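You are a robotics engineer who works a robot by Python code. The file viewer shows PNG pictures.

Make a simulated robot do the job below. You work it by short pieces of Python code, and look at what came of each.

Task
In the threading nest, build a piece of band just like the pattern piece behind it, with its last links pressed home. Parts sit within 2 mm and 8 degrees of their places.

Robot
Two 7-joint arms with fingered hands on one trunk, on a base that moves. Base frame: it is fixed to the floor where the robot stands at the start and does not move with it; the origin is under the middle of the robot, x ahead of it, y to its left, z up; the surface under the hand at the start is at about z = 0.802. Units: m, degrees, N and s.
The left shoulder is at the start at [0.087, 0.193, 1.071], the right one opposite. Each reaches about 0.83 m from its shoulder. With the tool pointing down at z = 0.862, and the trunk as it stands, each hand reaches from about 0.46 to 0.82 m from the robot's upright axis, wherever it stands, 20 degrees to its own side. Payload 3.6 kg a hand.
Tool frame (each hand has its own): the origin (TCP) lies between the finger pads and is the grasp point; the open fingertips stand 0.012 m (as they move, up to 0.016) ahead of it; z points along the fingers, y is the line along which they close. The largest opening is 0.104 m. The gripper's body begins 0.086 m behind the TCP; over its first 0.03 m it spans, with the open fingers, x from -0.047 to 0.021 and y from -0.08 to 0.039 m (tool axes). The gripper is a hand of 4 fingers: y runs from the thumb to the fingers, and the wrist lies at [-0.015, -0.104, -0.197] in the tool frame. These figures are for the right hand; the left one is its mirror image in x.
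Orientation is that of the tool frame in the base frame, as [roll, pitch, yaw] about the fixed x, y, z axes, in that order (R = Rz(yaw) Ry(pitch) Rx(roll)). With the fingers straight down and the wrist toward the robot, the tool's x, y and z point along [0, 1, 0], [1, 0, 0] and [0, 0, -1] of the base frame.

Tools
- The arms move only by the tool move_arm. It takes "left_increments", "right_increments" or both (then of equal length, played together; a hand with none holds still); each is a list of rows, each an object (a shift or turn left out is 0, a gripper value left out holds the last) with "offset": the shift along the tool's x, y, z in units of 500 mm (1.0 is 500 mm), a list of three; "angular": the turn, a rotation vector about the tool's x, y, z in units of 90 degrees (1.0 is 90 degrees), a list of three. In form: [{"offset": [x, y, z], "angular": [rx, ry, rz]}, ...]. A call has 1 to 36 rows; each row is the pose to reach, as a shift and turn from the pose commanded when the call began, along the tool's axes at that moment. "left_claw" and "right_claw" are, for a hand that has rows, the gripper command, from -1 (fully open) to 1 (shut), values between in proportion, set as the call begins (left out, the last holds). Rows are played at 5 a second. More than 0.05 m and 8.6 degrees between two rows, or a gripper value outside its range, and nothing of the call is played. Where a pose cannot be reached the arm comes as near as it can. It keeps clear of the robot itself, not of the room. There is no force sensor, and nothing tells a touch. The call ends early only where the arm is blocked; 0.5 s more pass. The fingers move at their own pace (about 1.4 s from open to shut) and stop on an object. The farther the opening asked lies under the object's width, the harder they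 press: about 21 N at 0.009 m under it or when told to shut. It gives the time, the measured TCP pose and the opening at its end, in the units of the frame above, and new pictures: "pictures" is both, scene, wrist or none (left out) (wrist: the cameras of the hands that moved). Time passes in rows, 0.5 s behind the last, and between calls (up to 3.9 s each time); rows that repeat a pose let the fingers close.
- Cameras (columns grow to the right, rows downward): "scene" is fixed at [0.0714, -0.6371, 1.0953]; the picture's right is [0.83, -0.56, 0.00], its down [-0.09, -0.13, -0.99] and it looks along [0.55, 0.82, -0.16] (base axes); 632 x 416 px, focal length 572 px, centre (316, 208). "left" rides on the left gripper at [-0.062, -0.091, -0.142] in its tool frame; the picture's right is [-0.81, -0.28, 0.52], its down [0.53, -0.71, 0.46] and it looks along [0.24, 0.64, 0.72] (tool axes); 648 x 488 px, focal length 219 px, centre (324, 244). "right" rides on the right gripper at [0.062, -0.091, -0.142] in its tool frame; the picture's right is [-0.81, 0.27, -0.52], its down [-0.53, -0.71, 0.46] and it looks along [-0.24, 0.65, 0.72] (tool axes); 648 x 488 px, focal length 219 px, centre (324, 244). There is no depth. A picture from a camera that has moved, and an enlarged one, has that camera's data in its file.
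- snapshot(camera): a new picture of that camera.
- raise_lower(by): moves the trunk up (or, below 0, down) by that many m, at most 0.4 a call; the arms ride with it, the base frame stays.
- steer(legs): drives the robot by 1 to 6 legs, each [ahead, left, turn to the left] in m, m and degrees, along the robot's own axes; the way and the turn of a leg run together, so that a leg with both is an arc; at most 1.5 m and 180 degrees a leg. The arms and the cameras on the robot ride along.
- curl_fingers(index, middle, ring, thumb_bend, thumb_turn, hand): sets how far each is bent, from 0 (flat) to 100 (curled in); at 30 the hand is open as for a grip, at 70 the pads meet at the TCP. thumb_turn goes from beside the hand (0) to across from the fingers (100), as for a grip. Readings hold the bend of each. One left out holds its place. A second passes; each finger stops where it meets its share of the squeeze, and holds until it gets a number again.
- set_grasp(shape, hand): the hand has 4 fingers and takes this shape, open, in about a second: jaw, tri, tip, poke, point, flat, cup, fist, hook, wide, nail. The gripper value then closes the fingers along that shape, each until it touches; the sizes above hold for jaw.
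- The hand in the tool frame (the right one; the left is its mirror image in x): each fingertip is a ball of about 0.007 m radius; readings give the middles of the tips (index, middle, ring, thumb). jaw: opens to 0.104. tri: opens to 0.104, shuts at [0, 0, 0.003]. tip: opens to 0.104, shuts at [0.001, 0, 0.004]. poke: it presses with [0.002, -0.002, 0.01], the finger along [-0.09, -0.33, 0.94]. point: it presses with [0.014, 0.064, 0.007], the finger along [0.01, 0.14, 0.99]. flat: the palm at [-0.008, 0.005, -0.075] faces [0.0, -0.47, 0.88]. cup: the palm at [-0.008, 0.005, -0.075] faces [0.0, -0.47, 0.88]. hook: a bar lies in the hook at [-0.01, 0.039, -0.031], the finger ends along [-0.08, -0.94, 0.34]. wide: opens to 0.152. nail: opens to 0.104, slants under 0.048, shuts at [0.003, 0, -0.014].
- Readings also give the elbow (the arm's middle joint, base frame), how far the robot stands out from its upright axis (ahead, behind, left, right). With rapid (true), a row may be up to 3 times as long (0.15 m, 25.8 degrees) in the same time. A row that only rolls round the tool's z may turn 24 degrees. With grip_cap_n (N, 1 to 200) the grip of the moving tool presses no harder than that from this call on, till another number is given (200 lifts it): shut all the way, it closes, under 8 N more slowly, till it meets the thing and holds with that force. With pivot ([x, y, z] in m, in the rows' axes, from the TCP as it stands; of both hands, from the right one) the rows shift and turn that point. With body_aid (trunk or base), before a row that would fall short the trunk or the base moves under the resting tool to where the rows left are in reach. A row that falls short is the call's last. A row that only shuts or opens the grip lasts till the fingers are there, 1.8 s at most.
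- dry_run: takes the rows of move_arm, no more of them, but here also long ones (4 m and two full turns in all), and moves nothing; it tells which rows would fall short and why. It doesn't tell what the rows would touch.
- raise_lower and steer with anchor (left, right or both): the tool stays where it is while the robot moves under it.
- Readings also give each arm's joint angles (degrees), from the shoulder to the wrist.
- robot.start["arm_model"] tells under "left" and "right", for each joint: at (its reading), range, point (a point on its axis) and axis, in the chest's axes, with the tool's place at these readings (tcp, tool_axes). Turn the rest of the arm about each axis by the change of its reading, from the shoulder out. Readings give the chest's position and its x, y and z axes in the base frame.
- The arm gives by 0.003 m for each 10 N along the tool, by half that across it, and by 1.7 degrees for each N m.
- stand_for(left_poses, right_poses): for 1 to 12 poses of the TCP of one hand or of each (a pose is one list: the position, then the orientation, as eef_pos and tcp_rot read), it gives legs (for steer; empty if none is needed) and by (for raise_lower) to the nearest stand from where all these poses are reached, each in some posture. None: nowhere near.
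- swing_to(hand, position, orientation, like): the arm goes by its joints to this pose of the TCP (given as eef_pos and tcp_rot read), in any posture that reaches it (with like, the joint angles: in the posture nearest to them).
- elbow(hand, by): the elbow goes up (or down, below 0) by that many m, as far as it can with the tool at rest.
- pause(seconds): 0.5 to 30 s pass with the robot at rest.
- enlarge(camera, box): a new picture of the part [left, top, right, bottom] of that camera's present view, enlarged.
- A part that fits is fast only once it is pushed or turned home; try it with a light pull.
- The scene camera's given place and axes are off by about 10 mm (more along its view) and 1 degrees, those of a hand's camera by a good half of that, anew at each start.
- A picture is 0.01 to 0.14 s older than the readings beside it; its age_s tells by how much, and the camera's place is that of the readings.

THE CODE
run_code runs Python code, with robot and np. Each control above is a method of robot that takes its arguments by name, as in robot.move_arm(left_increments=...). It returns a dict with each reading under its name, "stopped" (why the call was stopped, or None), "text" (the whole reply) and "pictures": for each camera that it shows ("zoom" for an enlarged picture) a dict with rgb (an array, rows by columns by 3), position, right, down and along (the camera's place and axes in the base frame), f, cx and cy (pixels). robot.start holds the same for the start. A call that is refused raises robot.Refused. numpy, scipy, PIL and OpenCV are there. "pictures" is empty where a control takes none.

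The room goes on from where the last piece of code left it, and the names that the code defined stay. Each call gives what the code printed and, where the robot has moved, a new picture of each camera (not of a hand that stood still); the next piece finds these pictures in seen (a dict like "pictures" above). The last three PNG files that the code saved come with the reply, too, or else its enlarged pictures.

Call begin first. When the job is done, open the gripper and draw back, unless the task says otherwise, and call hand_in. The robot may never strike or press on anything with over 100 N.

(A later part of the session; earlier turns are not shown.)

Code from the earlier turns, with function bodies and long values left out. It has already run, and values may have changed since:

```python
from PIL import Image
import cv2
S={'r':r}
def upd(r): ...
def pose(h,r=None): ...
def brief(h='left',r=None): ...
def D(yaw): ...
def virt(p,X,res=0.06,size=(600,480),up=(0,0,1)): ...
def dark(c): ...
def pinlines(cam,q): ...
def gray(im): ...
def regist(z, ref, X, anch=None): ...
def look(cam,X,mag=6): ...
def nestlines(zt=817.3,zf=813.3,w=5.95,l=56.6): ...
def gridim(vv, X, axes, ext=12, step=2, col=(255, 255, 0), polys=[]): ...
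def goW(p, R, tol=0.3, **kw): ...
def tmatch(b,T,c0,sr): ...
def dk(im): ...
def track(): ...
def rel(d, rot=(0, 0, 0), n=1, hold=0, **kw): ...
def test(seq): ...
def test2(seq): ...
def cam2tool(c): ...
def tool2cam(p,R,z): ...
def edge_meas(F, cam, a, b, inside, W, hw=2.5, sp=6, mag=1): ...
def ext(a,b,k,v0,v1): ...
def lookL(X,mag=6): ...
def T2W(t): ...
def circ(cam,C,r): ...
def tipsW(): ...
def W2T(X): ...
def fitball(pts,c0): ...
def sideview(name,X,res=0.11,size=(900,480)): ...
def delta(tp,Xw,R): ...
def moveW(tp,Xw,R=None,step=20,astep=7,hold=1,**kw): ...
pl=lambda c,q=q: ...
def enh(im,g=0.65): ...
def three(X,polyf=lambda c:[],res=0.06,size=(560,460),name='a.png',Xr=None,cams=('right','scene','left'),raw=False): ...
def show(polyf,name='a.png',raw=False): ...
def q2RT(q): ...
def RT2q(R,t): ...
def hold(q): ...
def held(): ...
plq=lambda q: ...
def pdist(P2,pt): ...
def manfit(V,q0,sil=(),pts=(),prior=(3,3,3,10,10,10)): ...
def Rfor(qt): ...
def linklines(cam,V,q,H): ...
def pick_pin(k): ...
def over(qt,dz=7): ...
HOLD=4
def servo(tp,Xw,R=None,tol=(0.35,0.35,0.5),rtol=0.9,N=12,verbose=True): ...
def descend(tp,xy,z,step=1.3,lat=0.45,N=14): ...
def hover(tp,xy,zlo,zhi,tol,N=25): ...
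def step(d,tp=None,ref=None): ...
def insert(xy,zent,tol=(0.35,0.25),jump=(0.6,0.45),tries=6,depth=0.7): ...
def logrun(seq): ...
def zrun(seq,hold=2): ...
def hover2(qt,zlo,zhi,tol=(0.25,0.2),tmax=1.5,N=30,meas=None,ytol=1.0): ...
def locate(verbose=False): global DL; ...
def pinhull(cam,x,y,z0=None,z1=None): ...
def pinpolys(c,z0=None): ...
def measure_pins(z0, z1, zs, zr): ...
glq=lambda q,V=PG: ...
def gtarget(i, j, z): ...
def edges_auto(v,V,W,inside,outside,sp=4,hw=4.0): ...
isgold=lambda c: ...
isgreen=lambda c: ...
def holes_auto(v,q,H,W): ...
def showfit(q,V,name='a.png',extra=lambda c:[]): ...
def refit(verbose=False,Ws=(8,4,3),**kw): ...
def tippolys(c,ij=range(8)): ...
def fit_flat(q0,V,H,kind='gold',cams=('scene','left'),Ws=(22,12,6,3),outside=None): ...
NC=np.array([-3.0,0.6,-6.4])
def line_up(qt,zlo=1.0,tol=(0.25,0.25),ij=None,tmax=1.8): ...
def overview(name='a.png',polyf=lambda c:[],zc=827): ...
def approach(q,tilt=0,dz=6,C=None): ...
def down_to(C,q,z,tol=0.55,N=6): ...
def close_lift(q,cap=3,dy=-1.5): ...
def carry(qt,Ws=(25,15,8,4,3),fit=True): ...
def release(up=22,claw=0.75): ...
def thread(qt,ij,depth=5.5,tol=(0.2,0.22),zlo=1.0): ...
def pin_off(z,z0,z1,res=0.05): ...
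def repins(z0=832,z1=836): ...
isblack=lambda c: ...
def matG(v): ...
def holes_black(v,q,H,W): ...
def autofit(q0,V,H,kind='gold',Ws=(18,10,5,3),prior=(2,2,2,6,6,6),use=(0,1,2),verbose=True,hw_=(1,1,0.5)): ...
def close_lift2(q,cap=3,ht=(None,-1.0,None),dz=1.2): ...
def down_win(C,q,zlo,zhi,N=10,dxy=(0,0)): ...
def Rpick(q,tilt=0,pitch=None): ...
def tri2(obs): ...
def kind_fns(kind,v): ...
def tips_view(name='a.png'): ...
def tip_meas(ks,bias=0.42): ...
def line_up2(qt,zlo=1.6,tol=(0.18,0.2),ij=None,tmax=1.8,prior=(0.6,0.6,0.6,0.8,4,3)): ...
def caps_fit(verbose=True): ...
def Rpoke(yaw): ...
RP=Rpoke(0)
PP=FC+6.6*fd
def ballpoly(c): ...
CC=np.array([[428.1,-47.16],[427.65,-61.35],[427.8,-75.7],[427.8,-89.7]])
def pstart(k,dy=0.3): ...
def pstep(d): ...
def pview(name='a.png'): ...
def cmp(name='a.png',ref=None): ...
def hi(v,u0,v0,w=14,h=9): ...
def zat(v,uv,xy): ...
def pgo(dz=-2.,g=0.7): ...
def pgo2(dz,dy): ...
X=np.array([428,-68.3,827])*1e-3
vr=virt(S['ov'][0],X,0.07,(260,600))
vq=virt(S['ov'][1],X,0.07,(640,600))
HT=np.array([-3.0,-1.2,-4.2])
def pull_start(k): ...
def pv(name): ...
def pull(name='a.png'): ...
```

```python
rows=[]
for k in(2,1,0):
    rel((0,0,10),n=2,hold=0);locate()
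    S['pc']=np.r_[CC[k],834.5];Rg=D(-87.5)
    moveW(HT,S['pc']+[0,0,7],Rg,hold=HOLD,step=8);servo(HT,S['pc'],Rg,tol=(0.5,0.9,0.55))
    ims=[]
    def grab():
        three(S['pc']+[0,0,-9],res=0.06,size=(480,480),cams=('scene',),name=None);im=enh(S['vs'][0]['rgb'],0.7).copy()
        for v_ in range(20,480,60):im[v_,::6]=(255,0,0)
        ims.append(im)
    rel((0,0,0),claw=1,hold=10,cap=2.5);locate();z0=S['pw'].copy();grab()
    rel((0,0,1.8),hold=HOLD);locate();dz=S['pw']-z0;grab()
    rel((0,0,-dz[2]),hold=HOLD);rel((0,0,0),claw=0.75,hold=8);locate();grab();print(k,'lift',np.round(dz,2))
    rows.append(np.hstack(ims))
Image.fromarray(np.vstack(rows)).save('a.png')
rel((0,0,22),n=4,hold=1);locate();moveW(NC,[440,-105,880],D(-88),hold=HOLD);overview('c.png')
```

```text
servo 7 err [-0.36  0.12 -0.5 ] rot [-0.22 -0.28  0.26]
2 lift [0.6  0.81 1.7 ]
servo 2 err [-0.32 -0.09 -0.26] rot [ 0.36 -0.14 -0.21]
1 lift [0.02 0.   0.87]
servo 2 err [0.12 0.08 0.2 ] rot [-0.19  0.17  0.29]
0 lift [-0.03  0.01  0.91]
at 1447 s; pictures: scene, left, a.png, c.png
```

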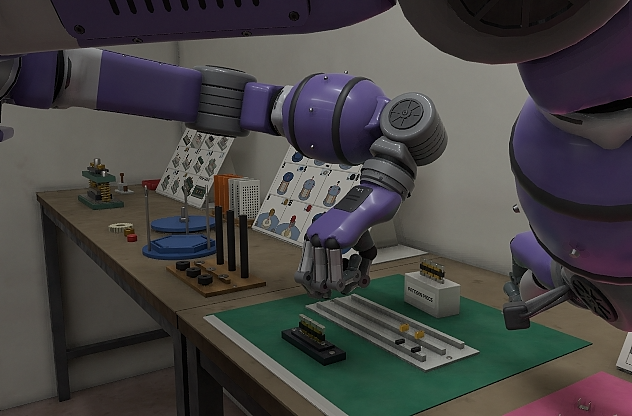

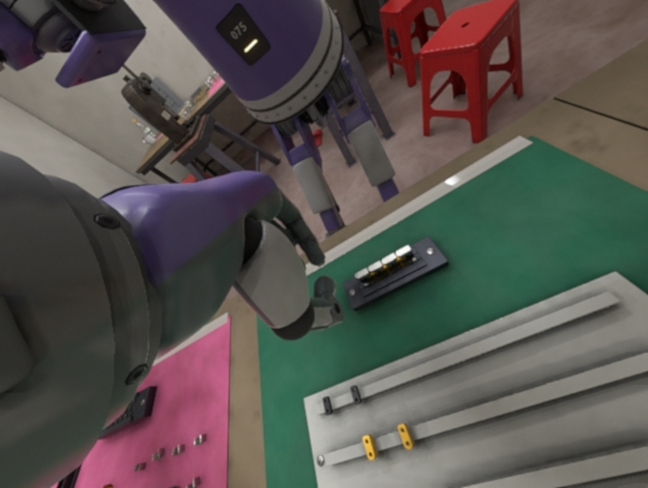

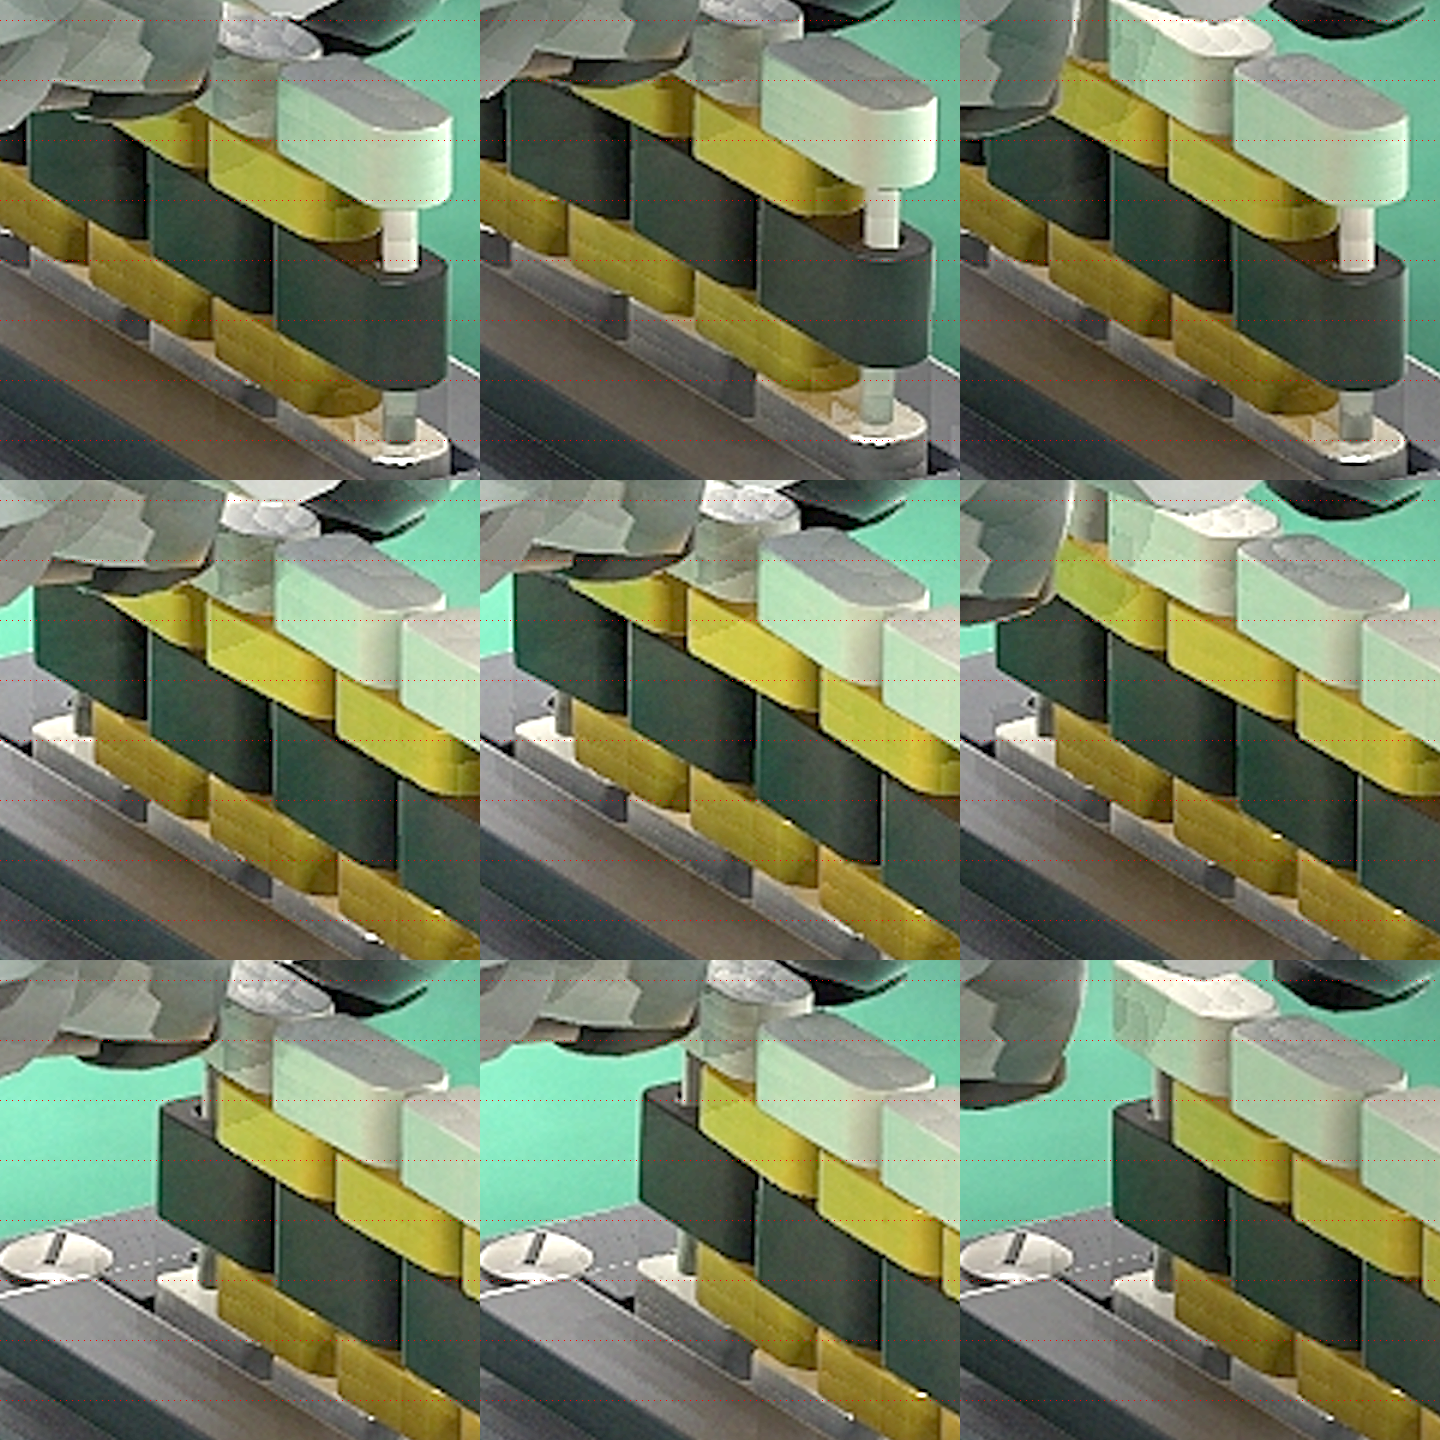

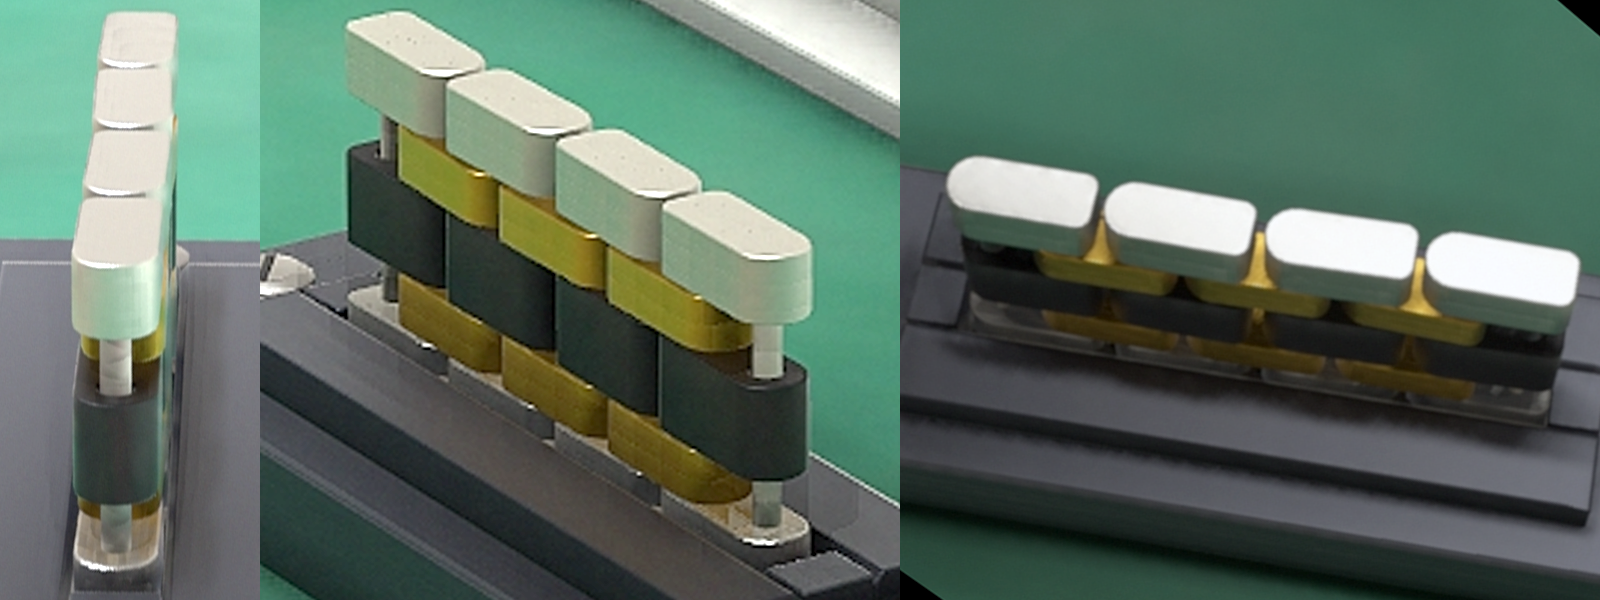

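```python
rel((0,0,60),n=3,hold=0);rel((0,110,60),n=6,hold=1)
Rr=pose('right')[1];d=np.array([-20,-30,110.]);n=6
r=robot.move_arm(right_increments=[{'offset':(Rr.T@d*1e-3/0.5*(i+1)/n).tolist()} for i in range(n)]);print(r['stopped'],r['right_eef_pos'])
robot.set_grasp(shape='jaw',hand='right');robot.set_grasp(shape='jaw',hand='left')
z=[{'offset':[0,0,0]}]*8
r=upd(robot.move_arm(left_increments=z,right_increments=z,left_claw=-1,right_claw=-1));r=upd(robot.pause(seconds=3))
print(r['left_eef_pos'],r['right_eef_pos'],r['left_gripper_width'],r['right_gripper_width'],r['stopped'])
p=robot.enlarge(camera='scene',box=[265,235,495,385])['pictures']['zoom'];a=cv2.resize(enh(p['rgb'],0.85),(1264,832),interpolation=cv2.INTER_CUBIC);Image.fromarray(a).save('a.png')
zs=look('scene',np.array([428,-68.3,827.]));v=virt(zs,np.array([428,-68.3,827])*1e-3,0.07,(640,600))
zp=look('scene',np.array([647,-43,861.]));w=virt(zp,np.array([647,-43,861])*1e-3,0.07,(640,600))
Image.fromarray(np.hstack([enh(v['rgb'],0.8),enh(w['rgb'],0.8)])).save('b.png')
```

```text
None [0.5636, -0.294, 0.9902]
[0.4345, 0.0043, 0.9932] [0.564, -0.2936, 0.9899] 0.1018 0.0957 None
at 1460 s; pictures: scene, right, left, a.png, b.png
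```

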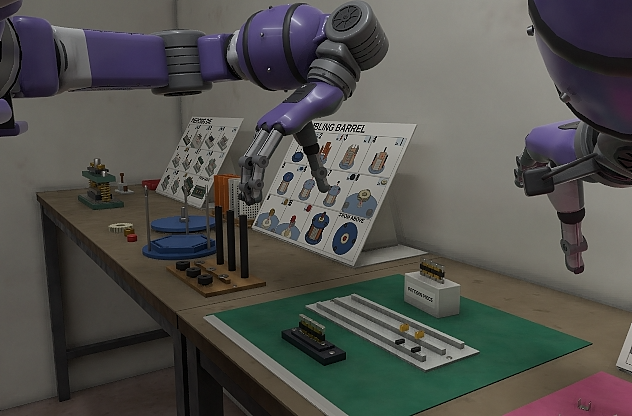

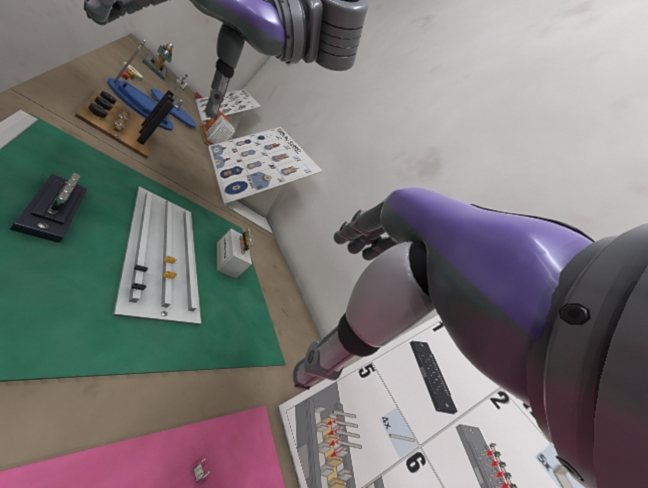

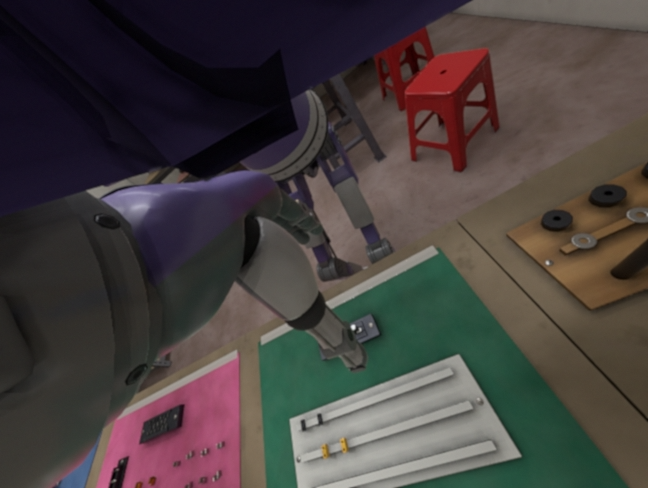

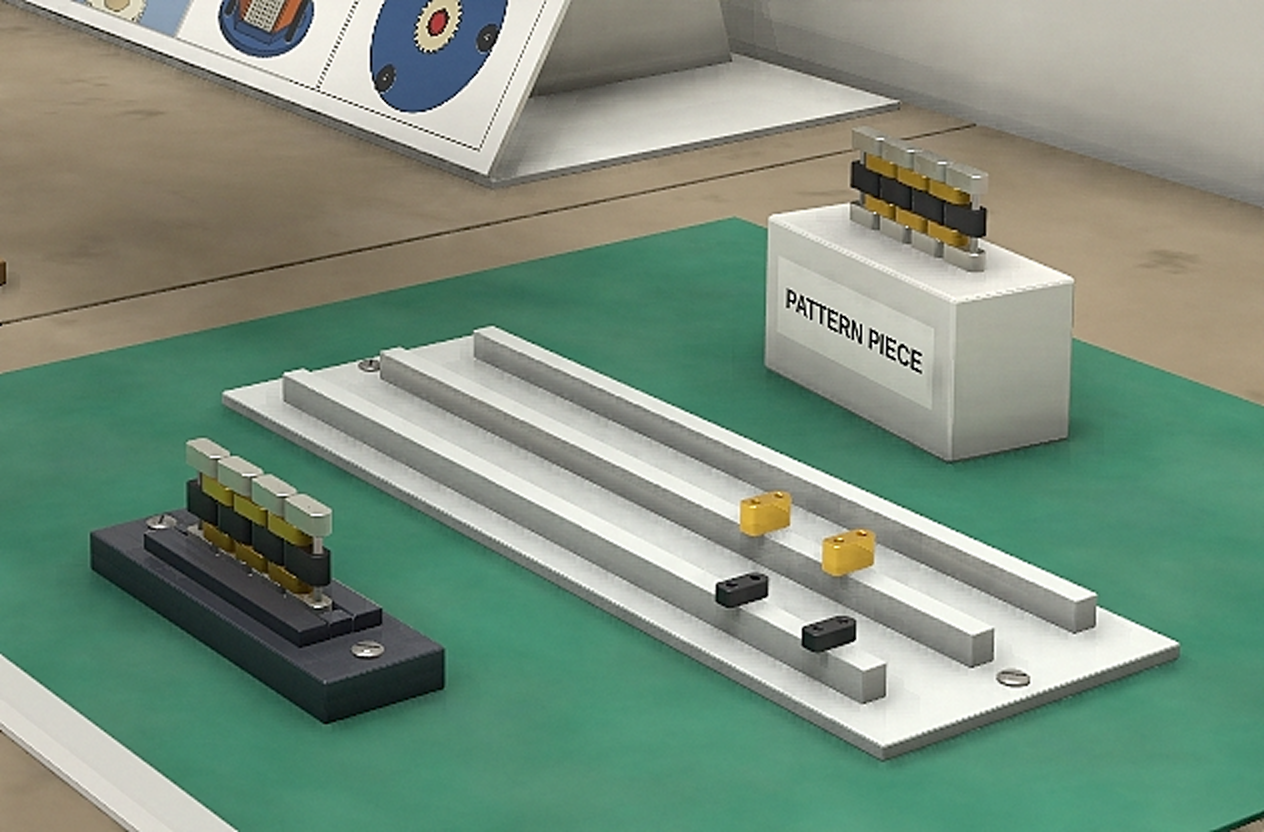

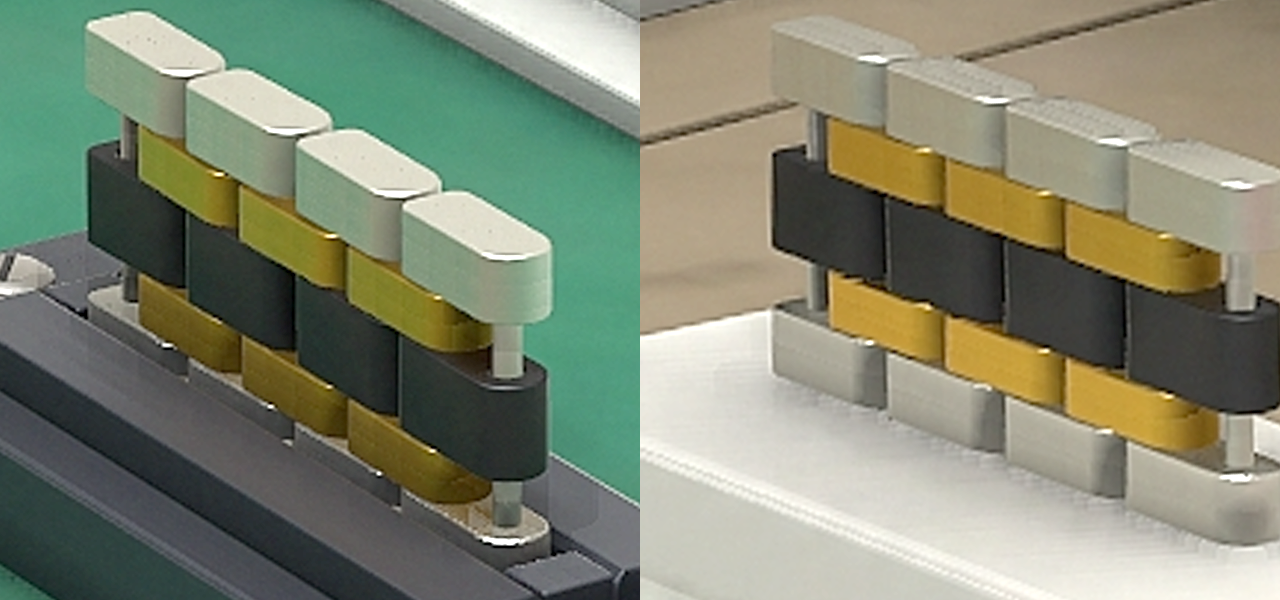

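```python
r=rel((25,0,-45),n=4,hold=3);print(r['left_eef_pos'],r['stopped']);r=upd(robot.pause(seconds=1))
```

```text
[0.4617, 0.0003, 0.9457] None
at 1465 s; pictures: scene, left
```

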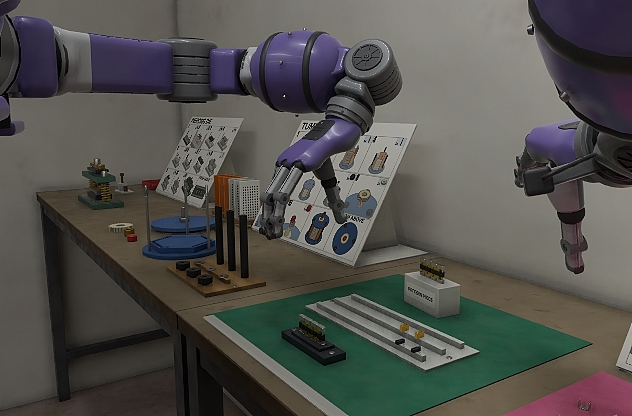

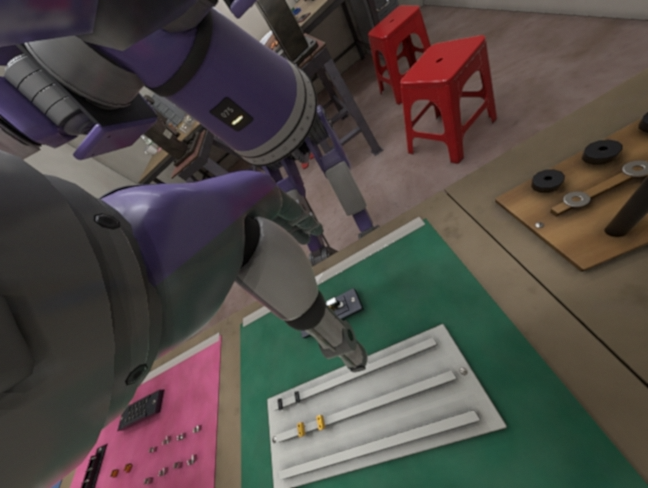

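Request:
hand_in()

```text
Handed in.
```

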